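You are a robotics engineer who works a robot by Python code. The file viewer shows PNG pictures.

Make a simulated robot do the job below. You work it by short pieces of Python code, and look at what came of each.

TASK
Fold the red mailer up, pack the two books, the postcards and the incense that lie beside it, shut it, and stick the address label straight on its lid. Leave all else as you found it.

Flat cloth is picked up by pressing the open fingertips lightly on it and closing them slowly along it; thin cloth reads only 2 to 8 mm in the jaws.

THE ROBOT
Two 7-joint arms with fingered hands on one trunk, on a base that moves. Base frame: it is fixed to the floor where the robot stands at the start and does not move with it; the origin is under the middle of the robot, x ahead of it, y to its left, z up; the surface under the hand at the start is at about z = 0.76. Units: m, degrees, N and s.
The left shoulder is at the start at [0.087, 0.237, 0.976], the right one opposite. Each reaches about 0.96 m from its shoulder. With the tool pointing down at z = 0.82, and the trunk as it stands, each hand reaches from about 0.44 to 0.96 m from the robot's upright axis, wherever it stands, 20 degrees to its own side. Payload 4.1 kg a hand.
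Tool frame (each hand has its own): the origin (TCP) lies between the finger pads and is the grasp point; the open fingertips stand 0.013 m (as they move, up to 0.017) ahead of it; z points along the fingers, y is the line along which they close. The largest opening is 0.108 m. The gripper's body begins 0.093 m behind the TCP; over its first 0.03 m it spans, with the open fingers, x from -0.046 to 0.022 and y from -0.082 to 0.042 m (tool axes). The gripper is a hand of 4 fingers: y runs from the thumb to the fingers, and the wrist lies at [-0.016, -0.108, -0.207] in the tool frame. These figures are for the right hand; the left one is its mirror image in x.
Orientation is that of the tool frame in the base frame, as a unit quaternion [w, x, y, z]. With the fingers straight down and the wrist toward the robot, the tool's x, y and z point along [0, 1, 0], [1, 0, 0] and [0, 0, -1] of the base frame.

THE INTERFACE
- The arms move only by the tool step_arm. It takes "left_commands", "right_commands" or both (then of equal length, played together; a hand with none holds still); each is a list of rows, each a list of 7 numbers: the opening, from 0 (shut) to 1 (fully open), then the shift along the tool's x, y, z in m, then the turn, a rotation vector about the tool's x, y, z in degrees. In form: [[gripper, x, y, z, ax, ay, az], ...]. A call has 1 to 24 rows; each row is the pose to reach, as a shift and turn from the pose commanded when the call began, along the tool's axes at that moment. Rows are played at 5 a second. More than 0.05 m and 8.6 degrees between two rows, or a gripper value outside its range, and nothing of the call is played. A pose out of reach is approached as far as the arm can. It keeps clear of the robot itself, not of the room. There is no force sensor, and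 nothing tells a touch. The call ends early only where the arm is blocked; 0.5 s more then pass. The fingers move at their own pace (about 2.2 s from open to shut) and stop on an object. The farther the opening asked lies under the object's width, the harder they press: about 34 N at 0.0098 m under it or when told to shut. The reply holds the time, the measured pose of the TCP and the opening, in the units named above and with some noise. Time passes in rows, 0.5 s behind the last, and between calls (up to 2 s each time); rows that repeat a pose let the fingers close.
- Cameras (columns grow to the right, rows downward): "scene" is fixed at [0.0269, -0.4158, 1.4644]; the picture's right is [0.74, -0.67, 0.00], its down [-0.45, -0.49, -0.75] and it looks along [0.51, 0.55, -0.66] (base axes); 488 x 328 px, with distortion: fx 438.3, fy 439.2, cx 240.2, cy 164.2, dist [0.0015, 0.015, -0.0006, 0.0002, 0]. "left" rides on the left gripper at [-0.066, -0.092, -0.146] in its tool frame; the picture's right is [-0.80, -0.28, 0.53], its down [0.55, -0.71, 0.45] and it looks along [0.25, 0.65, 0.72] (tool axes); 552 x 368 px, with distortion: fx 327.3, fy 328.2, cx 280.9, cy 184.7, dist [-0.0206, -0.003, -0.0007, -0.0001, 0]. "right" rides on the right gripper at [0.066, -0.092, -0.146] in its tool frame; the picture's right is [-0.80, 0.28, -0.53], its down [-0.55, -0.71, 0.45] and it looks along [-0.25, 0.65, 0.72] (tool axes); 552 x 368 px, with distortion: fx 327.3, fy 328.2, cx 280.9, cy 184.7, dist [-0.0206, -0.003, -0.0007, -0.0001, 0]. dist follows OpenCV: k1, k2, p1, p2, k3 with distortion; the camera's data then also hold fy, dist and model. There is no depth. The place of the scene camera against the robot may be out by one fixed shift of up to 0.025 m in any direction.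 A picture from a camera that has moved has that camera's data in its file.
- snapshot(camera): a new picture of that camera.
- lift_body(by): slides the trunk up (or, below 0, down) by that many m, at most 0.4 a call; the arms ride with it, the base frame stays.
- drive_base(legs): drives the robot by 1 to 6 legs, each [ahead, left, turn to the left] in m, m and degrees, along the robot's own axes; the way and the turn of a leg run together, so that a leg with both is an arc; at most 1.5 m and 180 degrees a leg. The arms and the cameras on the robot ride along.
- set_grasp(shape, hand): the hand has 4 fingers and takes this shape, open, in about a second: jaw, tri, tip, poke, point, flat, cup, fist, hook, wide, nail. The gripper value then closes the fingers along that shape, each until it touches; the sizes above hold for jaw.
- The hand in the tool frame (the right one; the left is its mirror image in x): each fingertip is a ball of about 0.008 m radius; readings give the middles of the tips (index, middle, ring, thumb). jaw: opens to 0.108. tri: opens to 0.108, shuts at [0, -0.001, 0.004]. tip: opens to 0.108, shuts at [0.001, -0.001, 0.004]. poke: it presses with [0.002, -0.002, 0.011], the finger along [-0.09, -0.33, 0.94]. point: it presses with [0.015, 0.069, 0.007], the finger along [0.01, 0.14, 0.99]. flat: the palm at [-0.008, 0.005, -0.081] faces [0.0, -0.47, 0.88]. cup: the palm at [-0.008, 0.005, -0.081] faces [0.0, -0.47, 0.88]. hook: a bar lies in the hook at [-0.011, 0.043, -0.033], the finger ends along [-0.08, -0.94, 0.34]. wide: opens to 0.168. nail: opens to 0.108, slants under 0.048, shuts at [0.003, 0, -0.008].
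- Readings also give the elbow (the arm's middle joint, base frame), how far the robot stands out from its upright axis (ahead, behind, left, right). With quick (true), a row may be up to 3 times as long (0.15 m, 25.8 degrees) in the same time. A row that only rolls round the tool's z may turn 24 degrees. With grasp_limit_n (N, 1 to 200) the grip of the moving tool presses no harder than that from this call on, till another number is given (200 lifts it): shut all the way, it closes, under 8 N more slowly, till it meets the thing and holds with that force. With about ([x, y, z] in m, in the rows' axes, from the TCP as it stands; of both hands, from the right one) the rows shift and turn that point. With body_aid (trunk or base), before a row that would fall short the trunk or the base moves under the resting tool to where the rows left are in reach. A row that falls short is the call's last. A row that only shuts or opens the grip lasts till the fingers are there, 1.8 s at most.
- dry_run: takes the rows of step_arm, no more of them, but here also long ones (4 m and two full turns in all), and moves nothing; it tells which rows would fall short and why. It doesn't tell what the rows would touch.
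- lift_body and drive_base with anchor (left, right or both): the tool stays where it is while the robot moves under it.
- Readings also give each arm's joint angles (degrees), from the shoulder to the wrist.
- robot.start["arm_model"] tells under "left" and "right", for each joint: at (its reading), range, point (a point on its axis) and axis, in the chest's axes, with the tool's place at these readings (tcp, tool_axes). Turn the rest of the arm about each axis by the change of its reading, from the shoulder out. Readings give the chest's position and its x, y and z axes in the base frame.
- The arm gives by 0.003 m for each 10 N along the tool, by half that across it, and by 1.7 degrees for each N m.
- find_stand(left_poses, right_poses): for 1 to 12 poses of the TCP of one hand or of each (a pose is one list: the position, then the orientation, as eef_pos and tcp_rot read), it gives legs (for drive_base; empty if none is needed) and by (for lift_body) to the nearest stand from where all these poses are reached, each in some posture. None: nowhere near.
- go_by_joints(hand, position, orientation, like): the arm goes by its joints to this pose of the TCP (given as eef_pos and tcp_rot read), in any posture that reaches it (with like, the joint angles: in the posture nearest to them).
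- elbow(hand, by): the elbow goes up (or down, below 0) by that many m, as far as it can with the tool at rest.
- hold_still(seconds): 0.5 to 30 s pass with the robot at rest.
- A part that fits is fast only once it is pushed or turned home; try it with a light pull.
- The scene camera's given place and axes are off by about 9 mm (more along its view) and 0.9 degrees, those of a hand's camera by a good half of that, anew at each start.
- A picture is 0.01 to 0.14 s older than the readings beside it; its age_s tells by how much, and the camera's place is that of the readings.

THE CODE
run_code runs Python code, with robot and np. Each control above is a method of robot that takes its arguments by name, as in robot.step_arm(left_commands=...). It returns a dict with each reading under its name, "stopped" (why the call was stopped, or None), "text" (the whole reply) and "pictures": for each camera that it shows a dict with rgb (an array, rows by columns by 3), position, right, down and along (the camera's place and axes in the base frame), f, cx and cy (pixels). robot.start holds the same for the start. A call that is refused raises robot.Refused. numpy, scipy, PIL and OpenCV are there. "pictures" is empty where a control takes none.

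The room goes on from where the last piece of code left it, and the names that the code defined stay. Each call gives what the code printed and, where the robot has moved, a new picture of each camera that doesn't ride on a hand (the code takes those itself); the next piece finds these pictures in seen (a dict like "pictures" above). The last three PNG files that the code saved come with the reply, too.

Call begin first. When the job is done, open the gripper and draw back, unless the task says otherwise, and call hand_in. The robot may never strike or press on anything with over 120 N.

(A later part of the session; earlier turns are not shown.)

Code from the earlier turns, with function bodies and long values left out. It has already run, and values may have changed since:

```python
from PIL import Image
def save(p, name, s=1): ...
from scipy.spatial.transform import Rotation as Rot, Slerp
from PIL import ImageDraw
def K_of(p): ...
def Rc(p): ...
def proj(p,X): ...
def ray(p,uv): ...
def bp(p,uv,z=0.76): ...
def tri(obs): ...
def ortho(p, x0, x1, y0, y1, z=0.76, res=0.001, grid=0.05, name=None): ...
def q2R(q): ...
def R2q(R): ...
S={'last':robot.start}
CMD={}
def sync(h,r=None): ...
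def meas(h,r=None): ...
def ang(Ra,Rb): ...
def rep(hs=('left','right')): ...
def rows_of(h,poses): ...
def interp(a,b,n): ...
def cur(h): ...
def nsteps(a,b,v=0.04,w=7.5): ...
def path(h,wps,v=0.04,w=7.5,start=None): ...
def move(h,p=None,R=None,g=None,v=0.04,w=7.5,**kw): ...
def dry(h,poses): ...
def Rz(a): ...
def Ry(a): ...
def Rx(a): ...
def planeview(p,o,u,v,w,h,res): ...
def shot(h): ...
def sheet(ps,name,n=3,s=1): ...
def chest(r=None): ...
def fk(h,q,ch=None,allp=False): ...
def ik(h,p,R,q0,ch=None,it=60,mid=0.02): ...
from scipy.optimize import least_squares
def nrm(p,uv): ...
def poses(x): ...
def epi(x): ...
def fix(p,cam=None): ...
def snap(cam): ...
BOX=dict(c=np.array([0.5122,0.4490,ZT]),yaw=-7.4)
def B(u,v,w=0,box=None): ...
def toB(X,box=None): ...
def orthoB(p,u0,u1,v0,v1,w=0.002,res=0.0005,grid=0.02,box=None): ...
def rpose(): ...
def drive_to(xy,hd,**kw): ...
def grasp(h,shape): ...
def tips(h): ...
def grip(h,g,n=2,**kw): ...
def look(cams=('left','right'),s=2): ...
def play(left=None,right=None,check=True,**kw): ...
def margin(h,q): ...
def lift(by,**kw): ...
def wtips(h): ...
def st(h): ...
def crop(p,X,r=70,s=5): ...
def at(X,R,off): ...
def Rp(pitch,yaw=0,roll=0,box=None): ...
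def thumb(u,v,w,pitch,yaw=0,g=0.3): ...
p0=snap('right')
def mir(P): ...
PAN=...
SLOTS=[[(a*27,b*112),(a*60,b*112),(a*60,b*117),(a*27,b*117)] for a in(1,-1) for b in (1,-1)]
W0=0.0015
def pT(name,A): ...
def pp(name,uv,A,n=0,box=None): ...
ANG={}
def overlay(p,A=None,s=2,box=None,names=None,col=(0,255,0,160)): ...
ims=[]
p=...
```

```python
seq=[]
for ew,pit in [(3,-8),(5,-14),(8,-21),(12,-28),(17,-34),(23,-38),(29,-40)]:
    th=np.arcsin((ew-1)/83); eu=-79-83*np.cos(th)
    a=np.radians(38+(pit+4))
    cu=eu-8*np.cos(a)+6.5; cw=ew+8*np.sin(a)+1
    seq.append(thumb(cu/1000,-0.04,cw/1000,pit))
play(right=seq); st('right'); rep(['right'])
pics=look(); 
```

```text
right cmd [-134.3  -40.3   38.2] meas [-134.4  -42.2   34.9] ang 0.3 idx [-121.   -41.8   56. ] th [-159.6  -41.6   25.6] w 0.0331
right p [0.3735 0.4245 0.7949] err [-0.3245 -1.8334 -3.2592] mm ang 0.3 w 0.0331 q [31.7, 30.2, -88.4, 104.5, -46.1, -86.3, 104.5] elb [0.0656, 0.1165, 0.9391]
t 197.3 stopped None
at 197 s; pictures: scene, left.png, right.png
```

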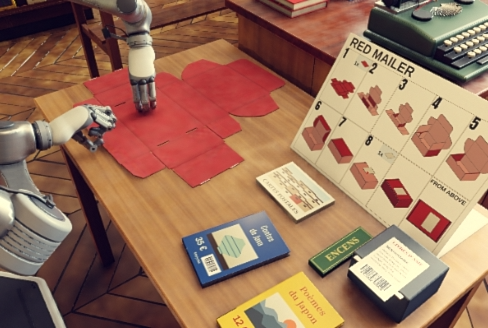

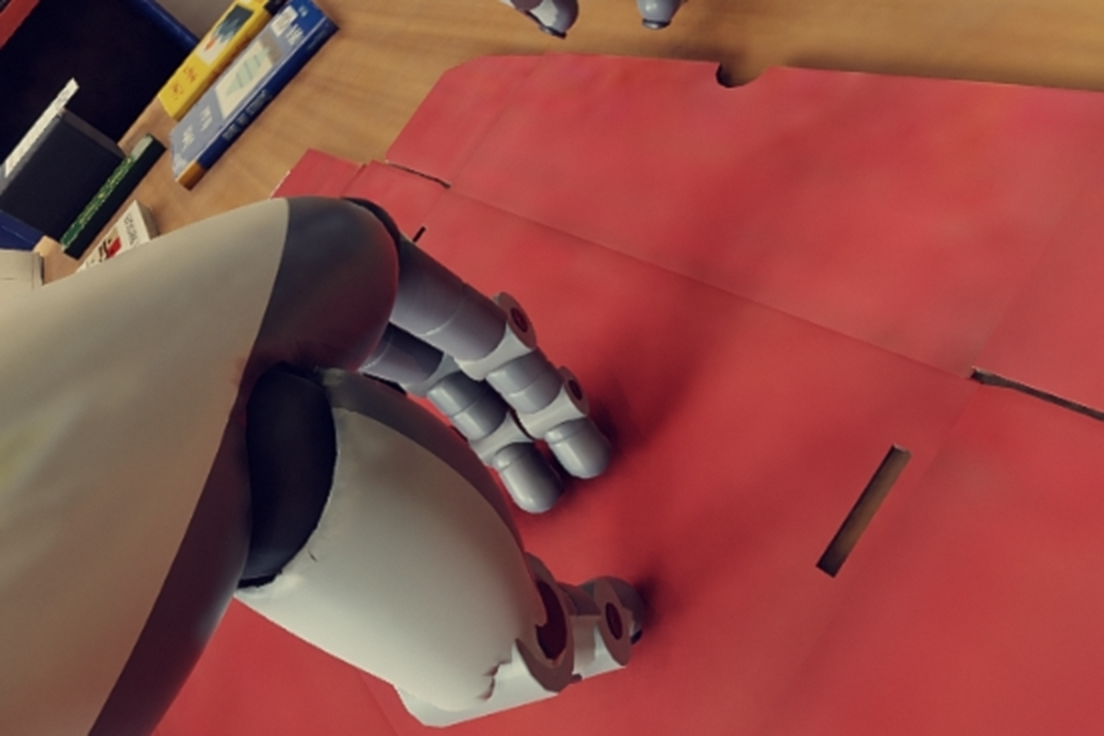

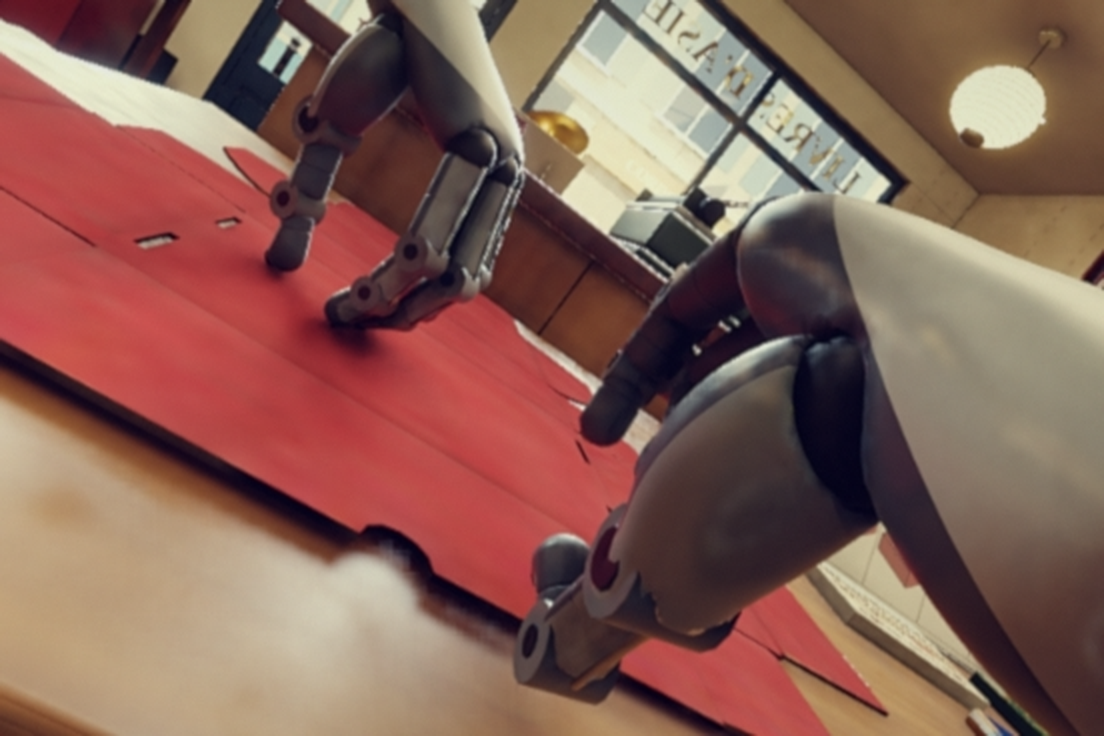

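```python
def fit(obs,angs=(),pose=True,apply=True,s=2):
    """obs: (pic, panel, (u,v) flat mm, pixel in picture scaled by s [or pic scale in 5th place])"""
    def unpack(x):
        b=dict(c=BOX['c']+np.r_[x[:2]/1000,0]*pose,yaw=BOX['yaw']+x[2]*pose); A=dict(ANG)
        for i,k in enumerate(angs): A[k]=x[3+i]
        return b,A
    def f(x):
        b,A=unpack(x); r=[]
        for o in obs:
            sc=o[4] if len(o)>4 else (3 if o[0]['cam']=='scene' else s)
            r+=list(proj(o[0],pp(o[1],o[2],A,box=b))[0]-((np.array(o[3])+.5)/sc-.5))
        return np.r_[r,x[:3]*1e-3]
    x=least_squares(f,np.r_[0,0,0,[ANG.get(k,0) for k in angs]].astype(float),loss='soft_l1').x
    b,A=unpack(x); print('box',b['c'],'yaw %.2f'%b['yaw'],{k:round(float(A[k]),1) for k in angs},'res',np.linalg.norm(f(x)[:-3].reshape(-1,2),axis=1).round(1))
    if apply: BOX.update(b); ANG.update(A)
    return b,A
TAB=dict(c=BOX['c'].copy(),yaw=BOX['yaw'])
def T(u,v,w=0): return B(u,v,w,TAB)
pl,pr=pics['left'],pics['right']; ps=snap('scene')
fit([(pl,'base',(-60,114.5),(902,449)),(pl,'base',(-27,114.5),(826,572)),(pl,'base',(-84,118),(973,373)),(pl,'base',(-84,-118),(449,186)),
     (pl,'F',(-165,11),(768,68)),(pl,'F',(-165,-11),(719,62)),(pr,'F',(-165,11),(358,531)),(pr,'F',(-165,-11),(433,573)),(pr,'F',(-165,-118),(722,722)),
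     (pr,'IR',(-76,-291),(887,714)),(ps,'IR',(-76,-291),(193*3+1,187*3+1)),(ps,'IR',(76,-291),(243*3+1,159*3+1))],['F'])
overlay(pl).save('a.png'); overlay(pr).save('b.png'); overlay(ps,s=3).save('c.png')
```

```text
box [0.5237 0.4508 0.76  ] yaw -3.64 {'F': 1.5} res [1.3 0.2 0.9 1.4 0.8 0.8 0.3 0.8 2.1 0.6 0.3 1.7]
at 197 s; pictures: a.png, b.png, c.png
```

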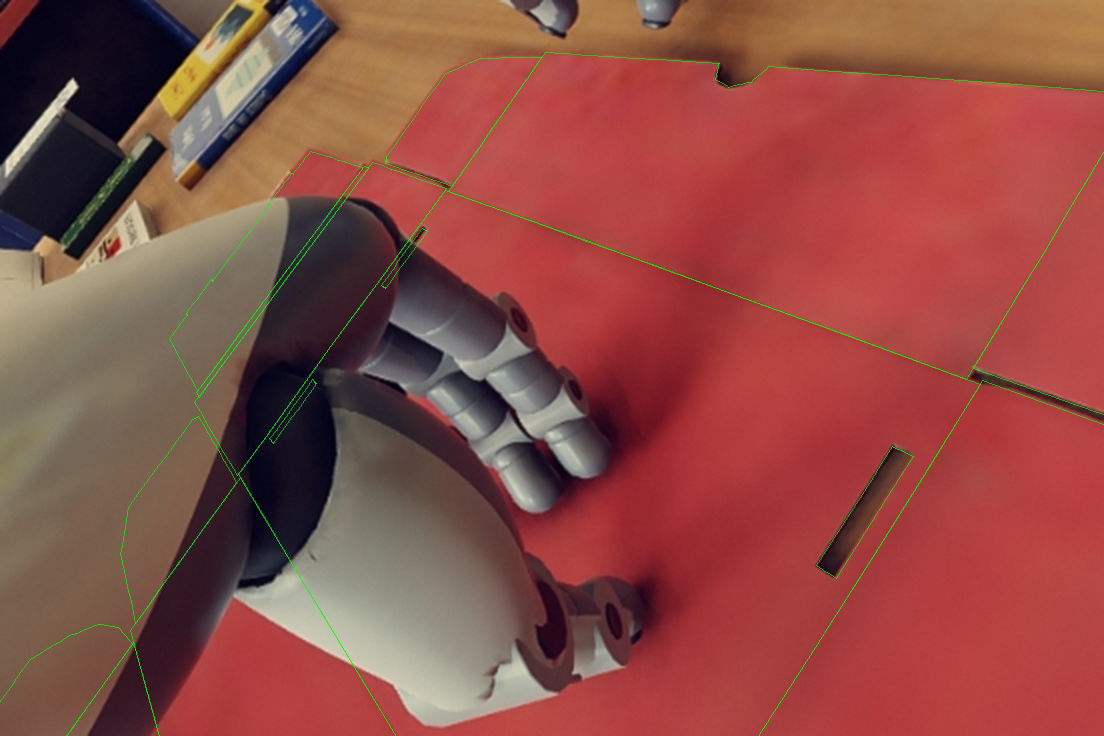

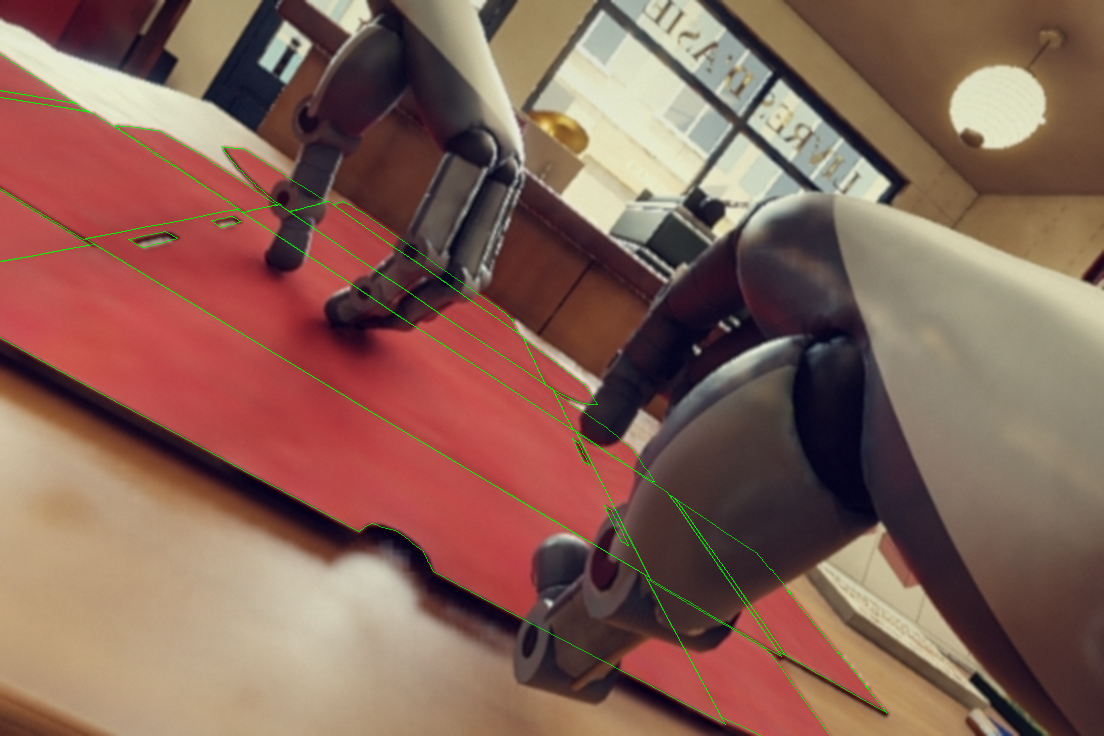

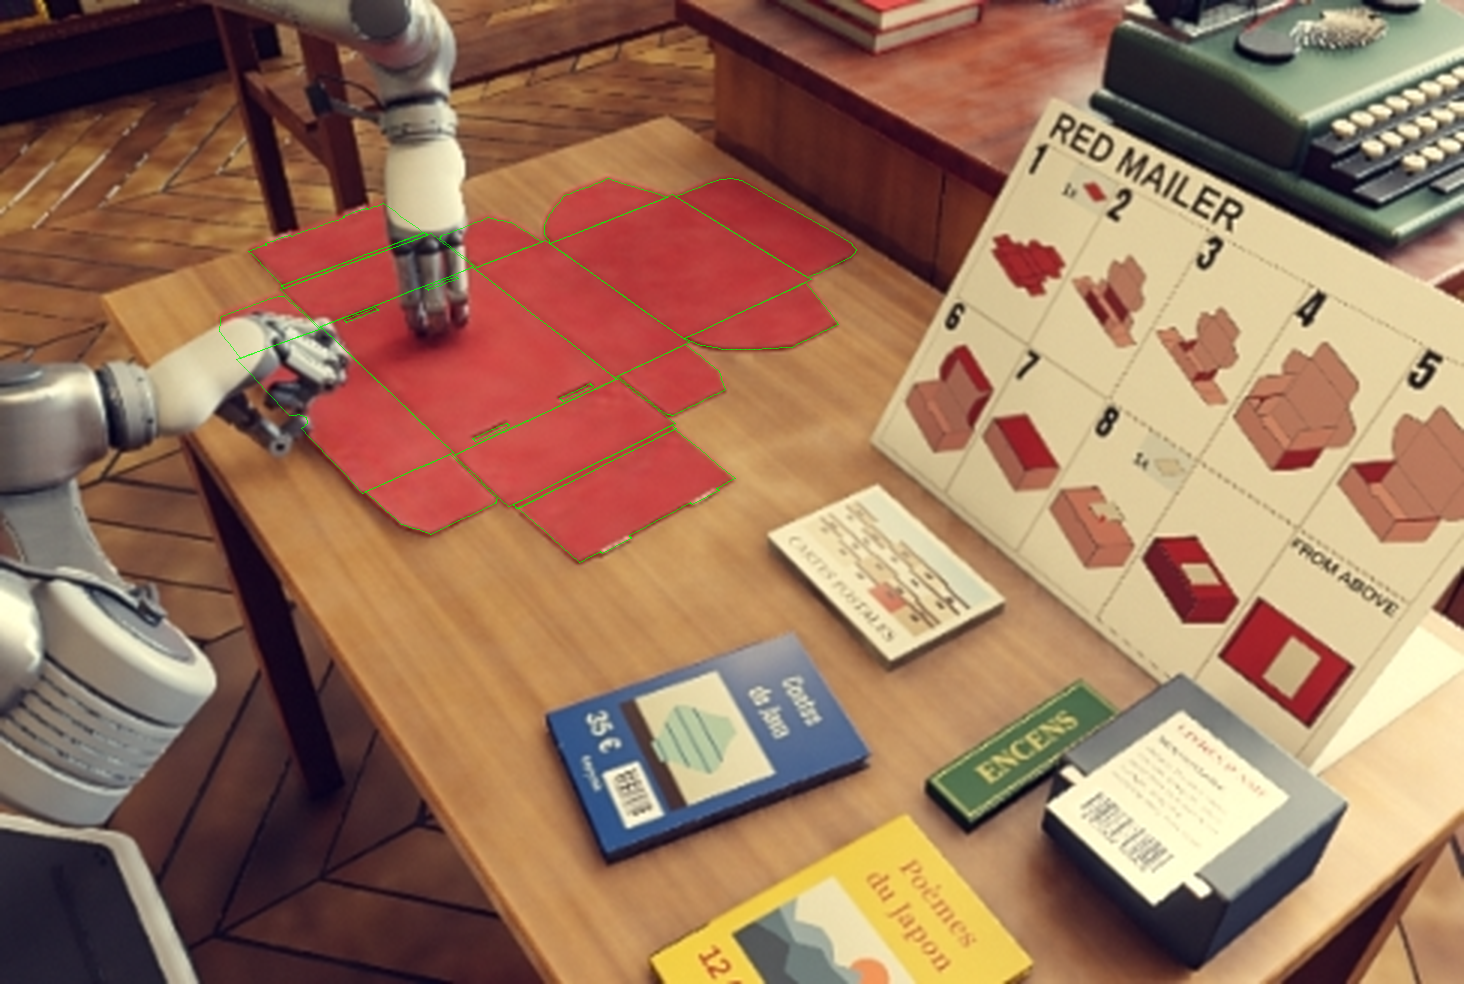

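```python
play(left=path('left',[(B(0.0,0.06,0.06),None,0.8)],v=0.02),right=path('right',[(T(-0.16,-0.06,0.08),Rp(-20,box=TAB)),(T(-0.14,-0.25,0.14),Rp(0,20,box=TAB))]))
move('left',B(0.03,0.0,0.05),Rp(0,-20),0.8); grip('left',0.8,2)
def dragplan(h,newc,newyaw,v=0.015,w=3):
    p,R,g=cur(h); d=newyaw-BOX['yaw']; n=max(1,int(np.ceil(np.linalg.norm(newc-BOX['c'])/v)),int(np.ceil(abs(d)/w)))
    return [(BOX['c']+(newc-BOX['c'])*t+Rz(d*t)@(p-BOX['c']),Rz(d*t)@R,g) for t in np.arange(1,n+1)/n]
move('left',B(0.03,0.0,0.012),v=0.01); st('left')
nc=T(-0.088,0.0); play(left=dragplan('left',nc,-7.4)); BOX.update(c=nc,yaw=-7.4); st('left')
move('left',B(0.03,0.0,0.06),v=0.02); move('left',B(0.03,0.06,0.06),Rp(0,-80),0.4); rep()
def lookov(cams=('left','right','scene')):
    out={}
    for c in cams:
        p=snap(c); out[c]=p; overlay(p,s=3 if c=='scene' else 2).save(c+'.png')
    S['pics']=out; return out
pics=lookov()
```

```text
left cmd [30.  0. 12.] meas [31.7 -0.9 15.5] ang 0.7 idx [ 76.1 -24.8  11.9] th [-14.6  22.2  11.5] w 0.0859
left cmd [30. -0. 12.] meas [33.  -0.5 15.3] ang 0.4 idx [ 77.4 -24.2  11.3] th [-11.2  22.2  12.2] w 0.0831
left p [0.4636 0.516  0.8191] err [ 1.1892  0.0296 -0.9   ] mm ang 0.6 w 0.0439 q [82.6, 45.7, -107.1, 102.2, 93.0, -17.3, -14.1] elb [0.3286, 0.876, 1.2358]
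right p [0.3402 0.2168 0.8974] err [-0.9671 -2.3136 -2.6   ] mm ang 0.2 w 0.0332 q [43.4, 76.6, -70.9, 135.6, 27.7, -54.5, 67.4] elb [0.0031, -0.0752, 1.1776]
t 210.7 stopped None
at 211 s; pictures: scene, left.png, right.png, scene.png
```

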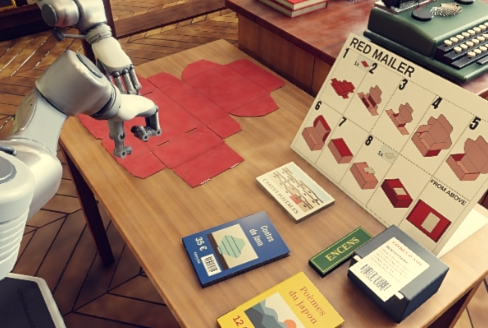

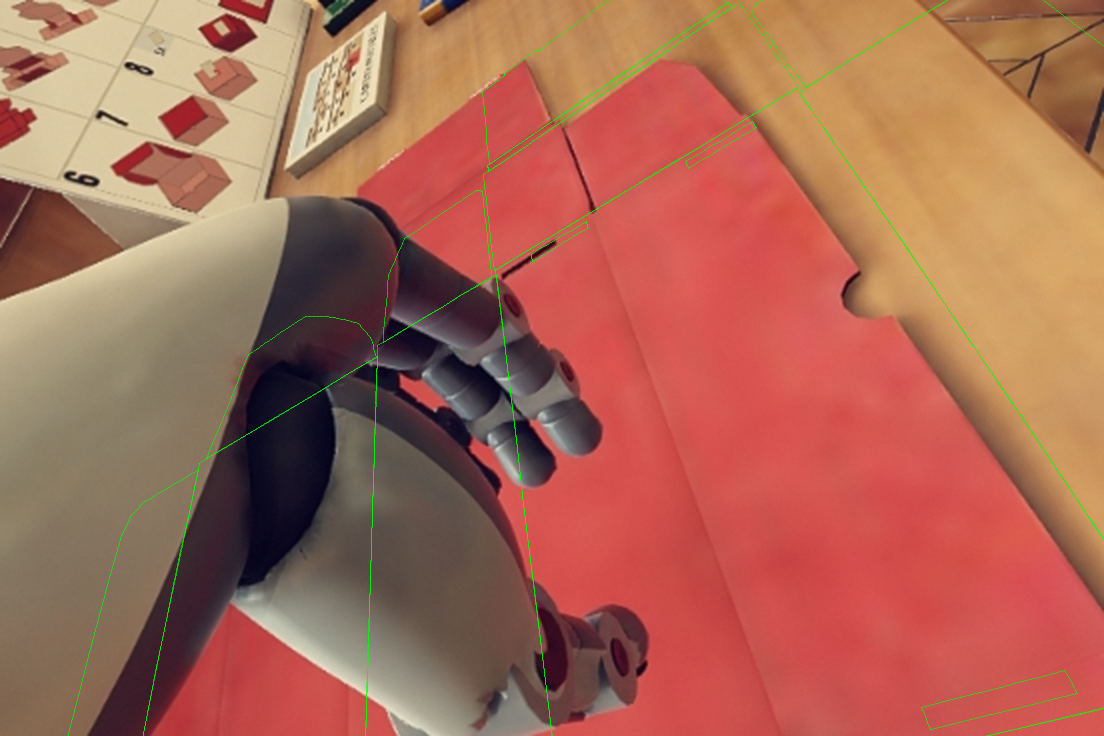

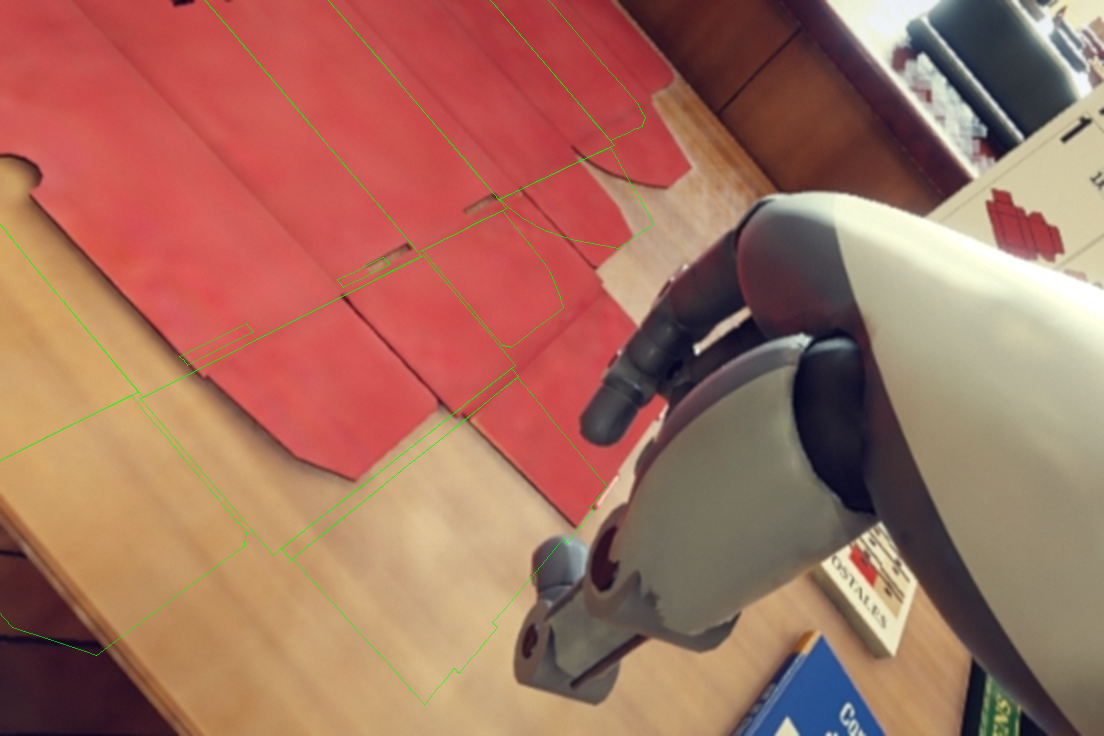

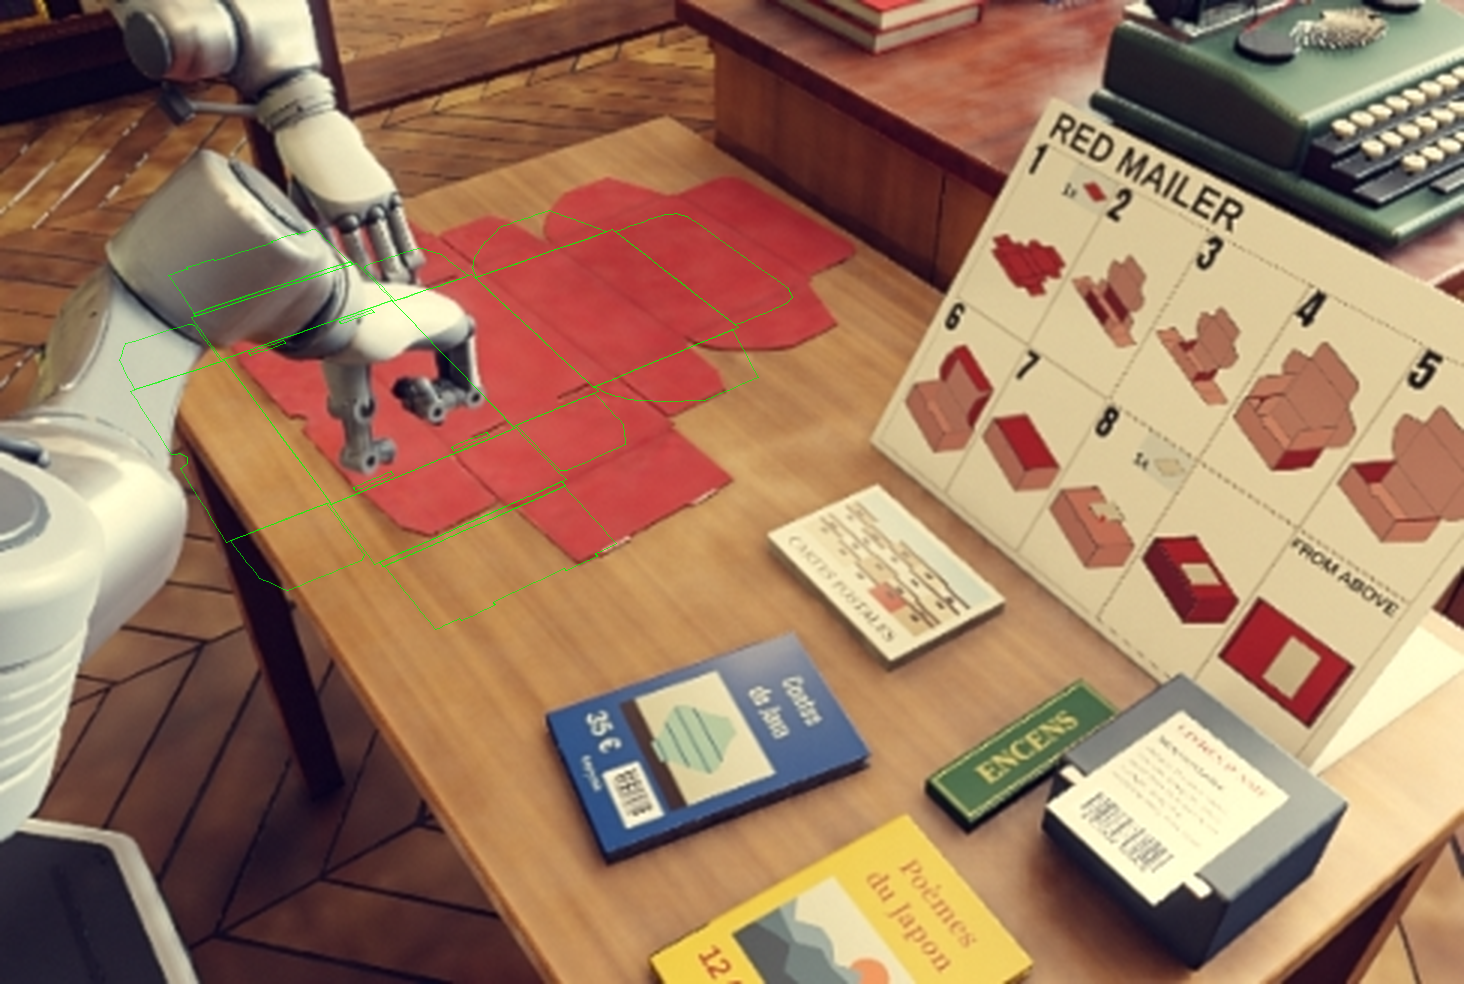

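```python
BOX.update(c=np.array([0.5237,0.4508,0.76]),yaw=-3.64)
move('left',B(0.0,0.12,0.12),Rp(15,-80))
grasp('left','flat'); S['last']=robot.hold_still(seconds=2.0); print(tips('left'))
FL=tips('left')[1].copy()
R_=Rp(15,-80); print((tips('left')-FL)@R_.T*1000)
move('left',at(B(0.02,-0.02,0.04),R_,FL),R_); move('left',at(B(0.02,-0.02,0.016),R_,FL),v=0.01)
for w in (0.012,0.008,0.004,0.0):
    move('left',at(B(0.02,-0.02,w),R_,FL),v=0.01); print(w,(wtips('left')*1000).round(1).tolist(),(meas('left')[0]-CMD['left']['p'])*1000,ang(meas('left')[1],R_))
rep(); pics=lookov()
```

```text
[[-0.0131  0.1033 -0.0262]
 [ 0.0119  0.1138 -0.0211]
 [ 0.0351  0.1015 -0.0219]
 [-0.0141  0.0524 -0.0313]]
[[-25.8234   5.9986   7.6438]
 [  0.       0.       0.    ]
 [ 21.764   14.172    3.9562]
 [-32.1174  53.439   25.7439]]
0.012 [[-2.8, -16.7, 20.0], [23.7, -22.0, 12.5], [44.1, -5.4, 16.0], [-12.1, 30.3, 38.0]] [ 3.0185 -1.2257  0.0274] 0.36918975794625364
0.008 [[-4.1, -17.8, 16.6], [22.4, -23.1, 9.1], [42.8, -6.5, 12.6], [-13.4, 29.3, 34.4]] [ 1.6185 -2.2257  0.2274] 0.5858768072355286
0.004 [[-2.6, -17.2, 14.7], [22.6, -23.8, 7.7], [44.4, -6.0, 10.7], [-11.9, 30.1, 31.9]] [ 3.4185 -1.7257  1.0274] 1.0944908509608315
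0.0 [[-3.7, -18.0, 14.5], [22.2, -25.9, 8.5], [43.2, -6.9, 10.6], [-13.2, 29.5, 31.0]] [ 2.0185 -2.5257  3.3274] 1.891211439769677
left p [0.5198 0.5404 0.7724] err [ 2.0185 -2.5257  3.3274] mm ang 1.9 w 0.0002 q [80.0, 35.9, -106.3, 83.2, 99.1, -30.6, -19.1] elb [0.3397, 0.8219, 1.2114]
right p [0.3391 0.2181 0.8976] err [-2.0671 -1.0136 -2.4   ] mm ang 0.2 w 0.0332 q [42.4, 75.7, -71.2, 134.6, 26.2, -54.0, 67.5] elb [0.0009, -0.0743, 1.1806]
t 219.7 stopped None
at 220 s; pictures: scene, left.png, right.png, scene.png
```

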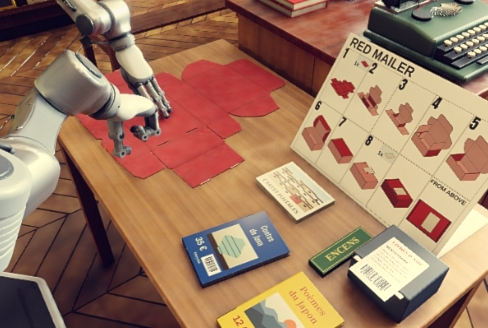

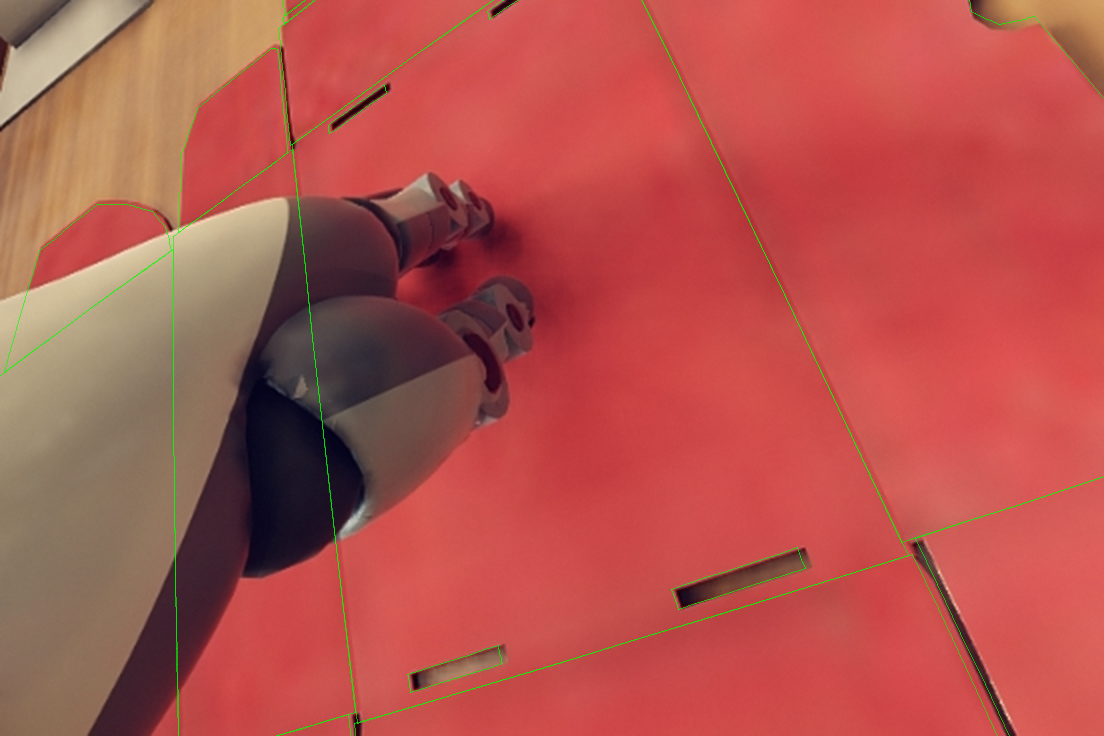

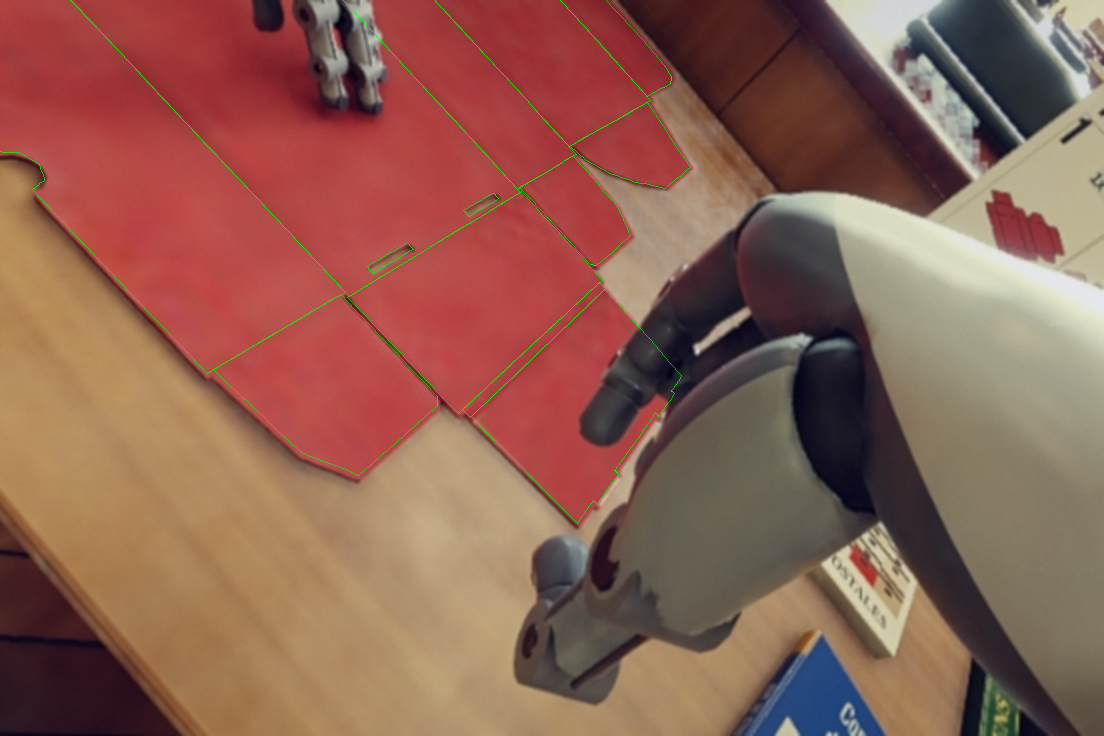

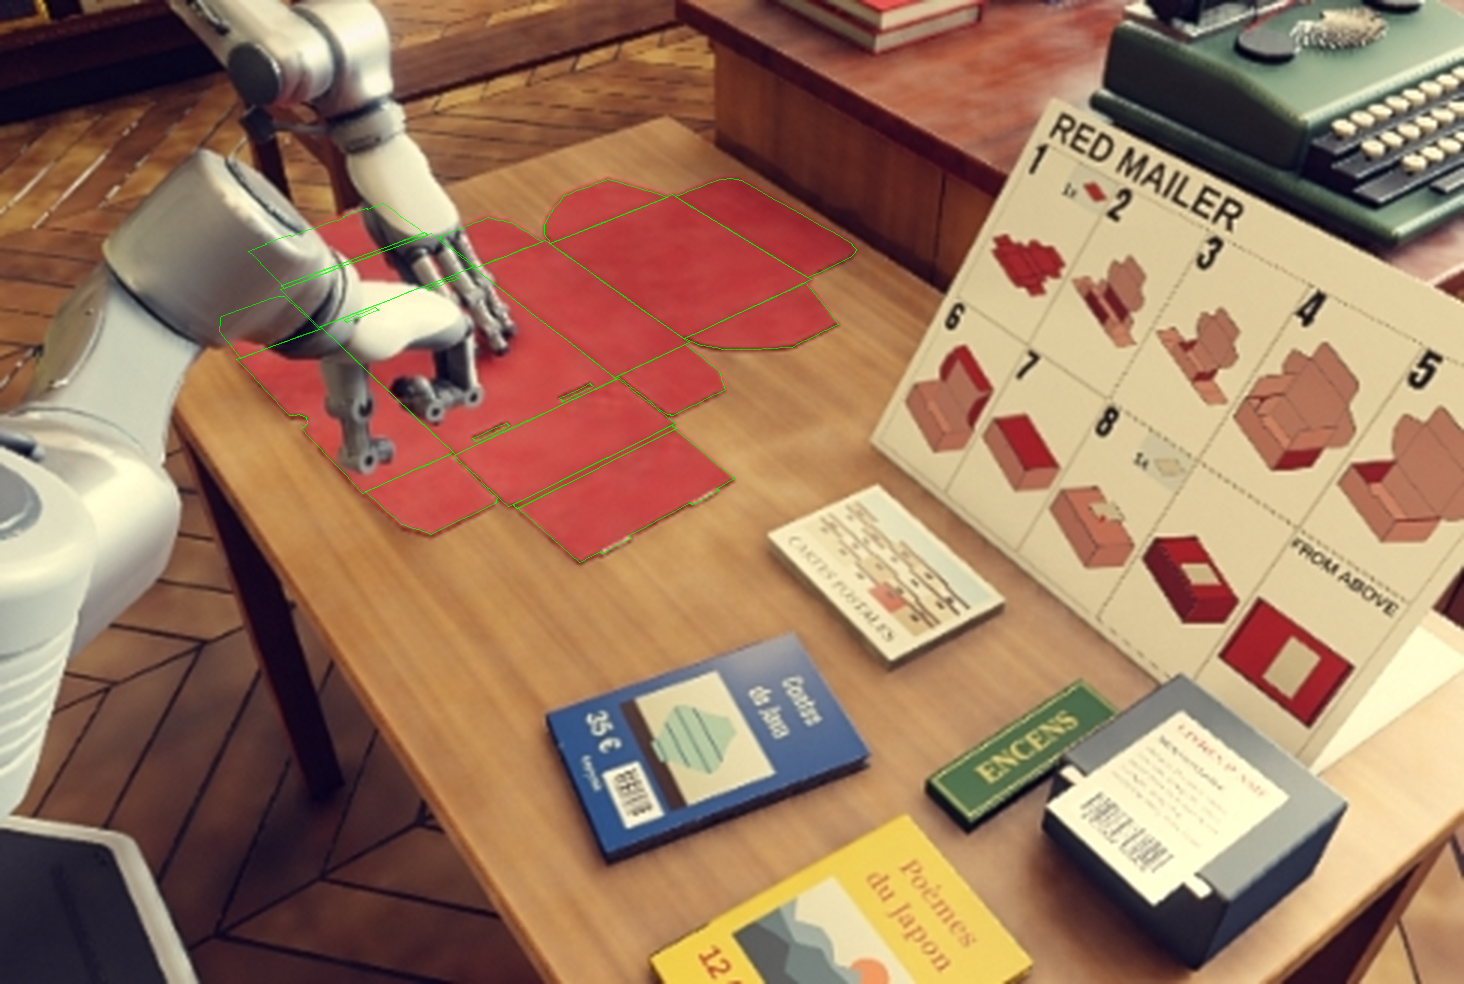

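```python
move('left',at(B(0.02,-0.02,-0.004),R_,FL),v=0.01)
play(right=path('right',[thumb(-0.19,-0.03,0.05,-6)])); play(right=path('right',[thumb(-0.19,-0.03,0.0095,-6)],v=0.01)); st('right')
ims=[]
for u in (-0.177,-0.171,-0.166):
    play(right=path('right',[thumb(u,-0.03,0.0095,-6)],v=0.004)); st('right')
    p=snap('right'); ims.append(overlay(p,s=2).crop((200,400,800,736)))
seq=[]
for ew,pit in [(4,-10),(6,-15),(9,-21),(13,-28),(18,-34),(24,-38),(30,-40)]:
    th=np.arcsin((ew-1)/83); eu=-82-83*np.cos(th)
    a=np.radians(38+(pit+6))
    cu=eu-8*np.cos(a)+6; cw=ew+8*np.sin(a)+1
    seq.append(thumb(cu/1000,-0.03,cw/1000,pit))
play(right=seq); st('right'); sheet(ims,'a.png',2); pics=lookov(('left','right'))
```

```text
right cmd [-165.4  -30.3    2.4] meas [-164.9  -32.6    0.9] ang 0.1 idx [-142.   -32.3   10.9] th [-190.5  -33.1    7.9] w 0.0341
right cmd [-152.4  -30.3    2.4] meas [-153.8  -32.2    1.9] ang 0.3 idx [-131.4  -31.7   11.5] th [-179.2  -33.3    8.1] w 0.0315
right cmd [-146.4  -30.3    2.4] meas [-146.1  -31.6    2.7] ang 0.3 idx [-123.1  -30.9   13.1] th [-170.9  -31.4    9.5] w 0.0326
right cmd [-141.4  -30.3    2.4] meas [-143.   -32.4    2.6] ang 0.4 idx [-120.1  -31.8   13. ] th [-170.7  -33.4    8.7] w 0.0346
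right cmd [-137.4  -30.3   39.4] meas [-136.4  -32.8   35.5] ang 0.4 idx [-123.1  -32.2   56.9] th [-158.6  -32.6   29.6] w 0.0306
at 229 s; pictures: scene, a.png, left.png, right.png
```

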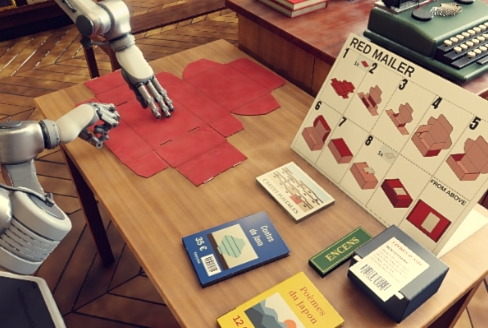

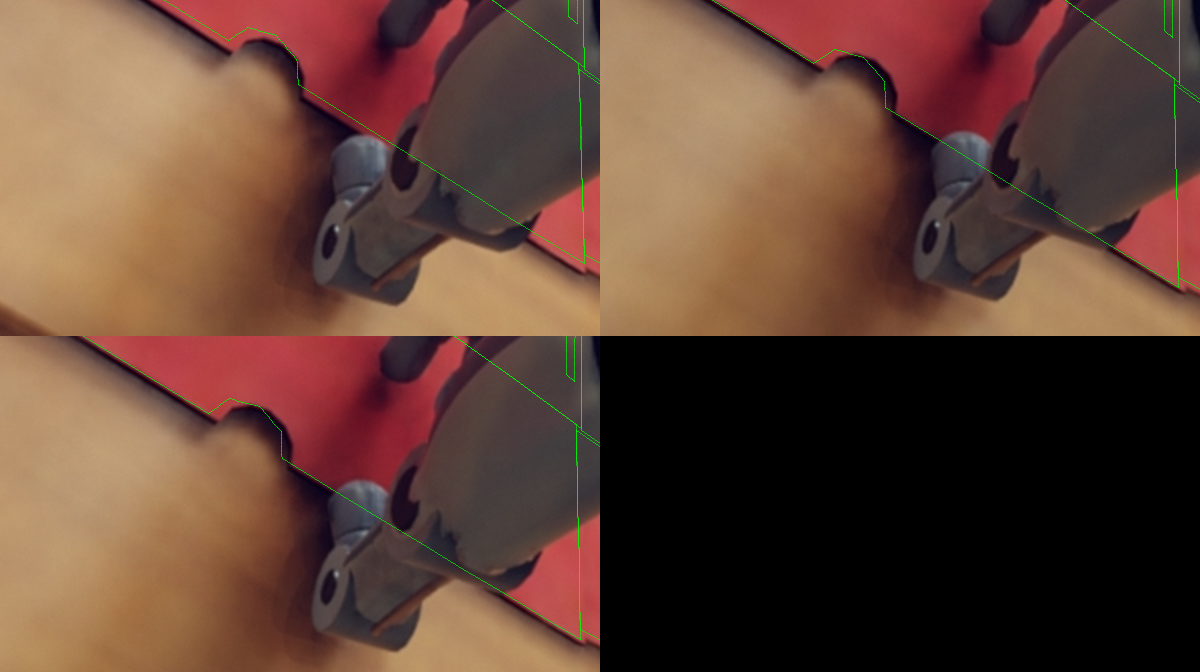

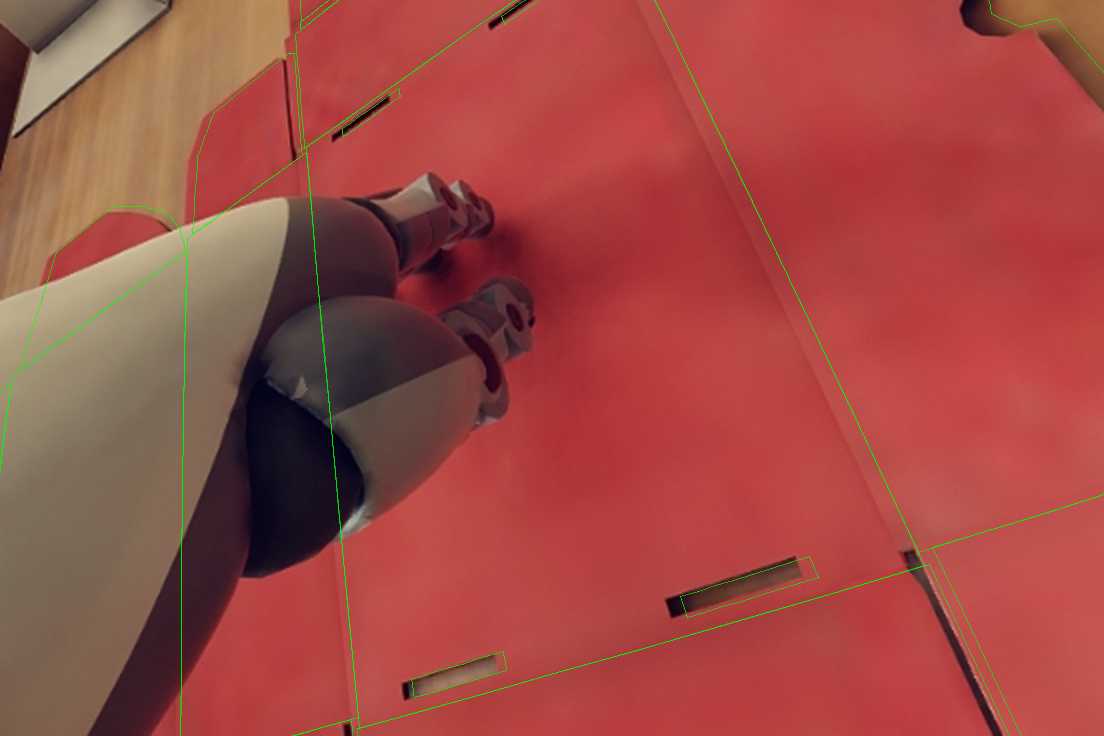

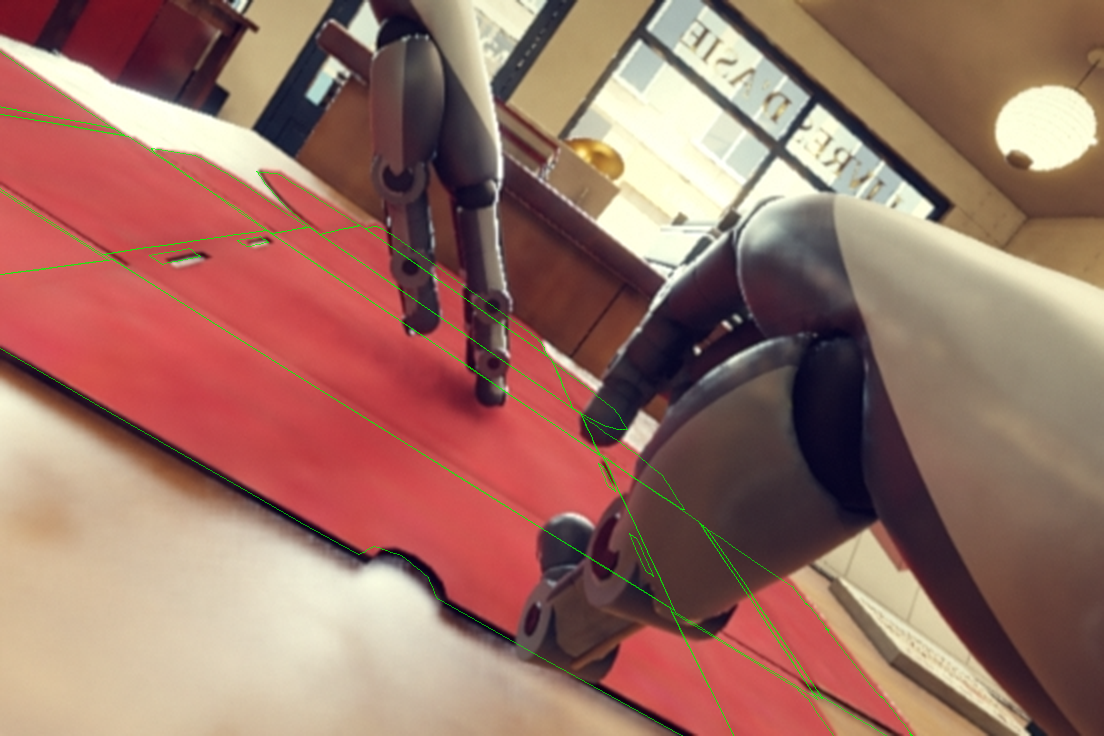

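```python
play(right=path('right',[(T(-0.16,-0.06,0.08),Rp(-20,box=TAB)),(T(-0.10,-0.28,0.14),Rp(0,20,box=TAB))]))
move('left',at(B(0.02,-0.02,0.001),R_,FL),v=0.01)
BOX['c']=B(0.004,0)
nc=T(-0.088,0.0); play(left=dragplan('left',nc,-7.4)); BOX.update(c=nc,yaw=-7.4)
rep(); pics=lookov()
```

```text
left p [0.4231 0.5488 0.7731] err [ 1.9981 -4.3647  3.0274] mm ang 1.9 w 0.0002 q [81.6, 42.4, -114.8, 104.8, 70.0, -24.1, 9.4] elb [0.3312, 0.8595, 1.2272]
right p [0.3774 0.1833 0.8971] err [ 0.4299 -0.9116 -2.9   ] mm ang 0.1 w 0.0329 q [46.5, 77.3, -72.7, 127.6, 32.5, -46.9, 62.7] elb [0.0078, -0.0718, 1.1952]
t 234.7 stopped None
at 235 s; pictures: scene, left.png, right.png, scene.png
```

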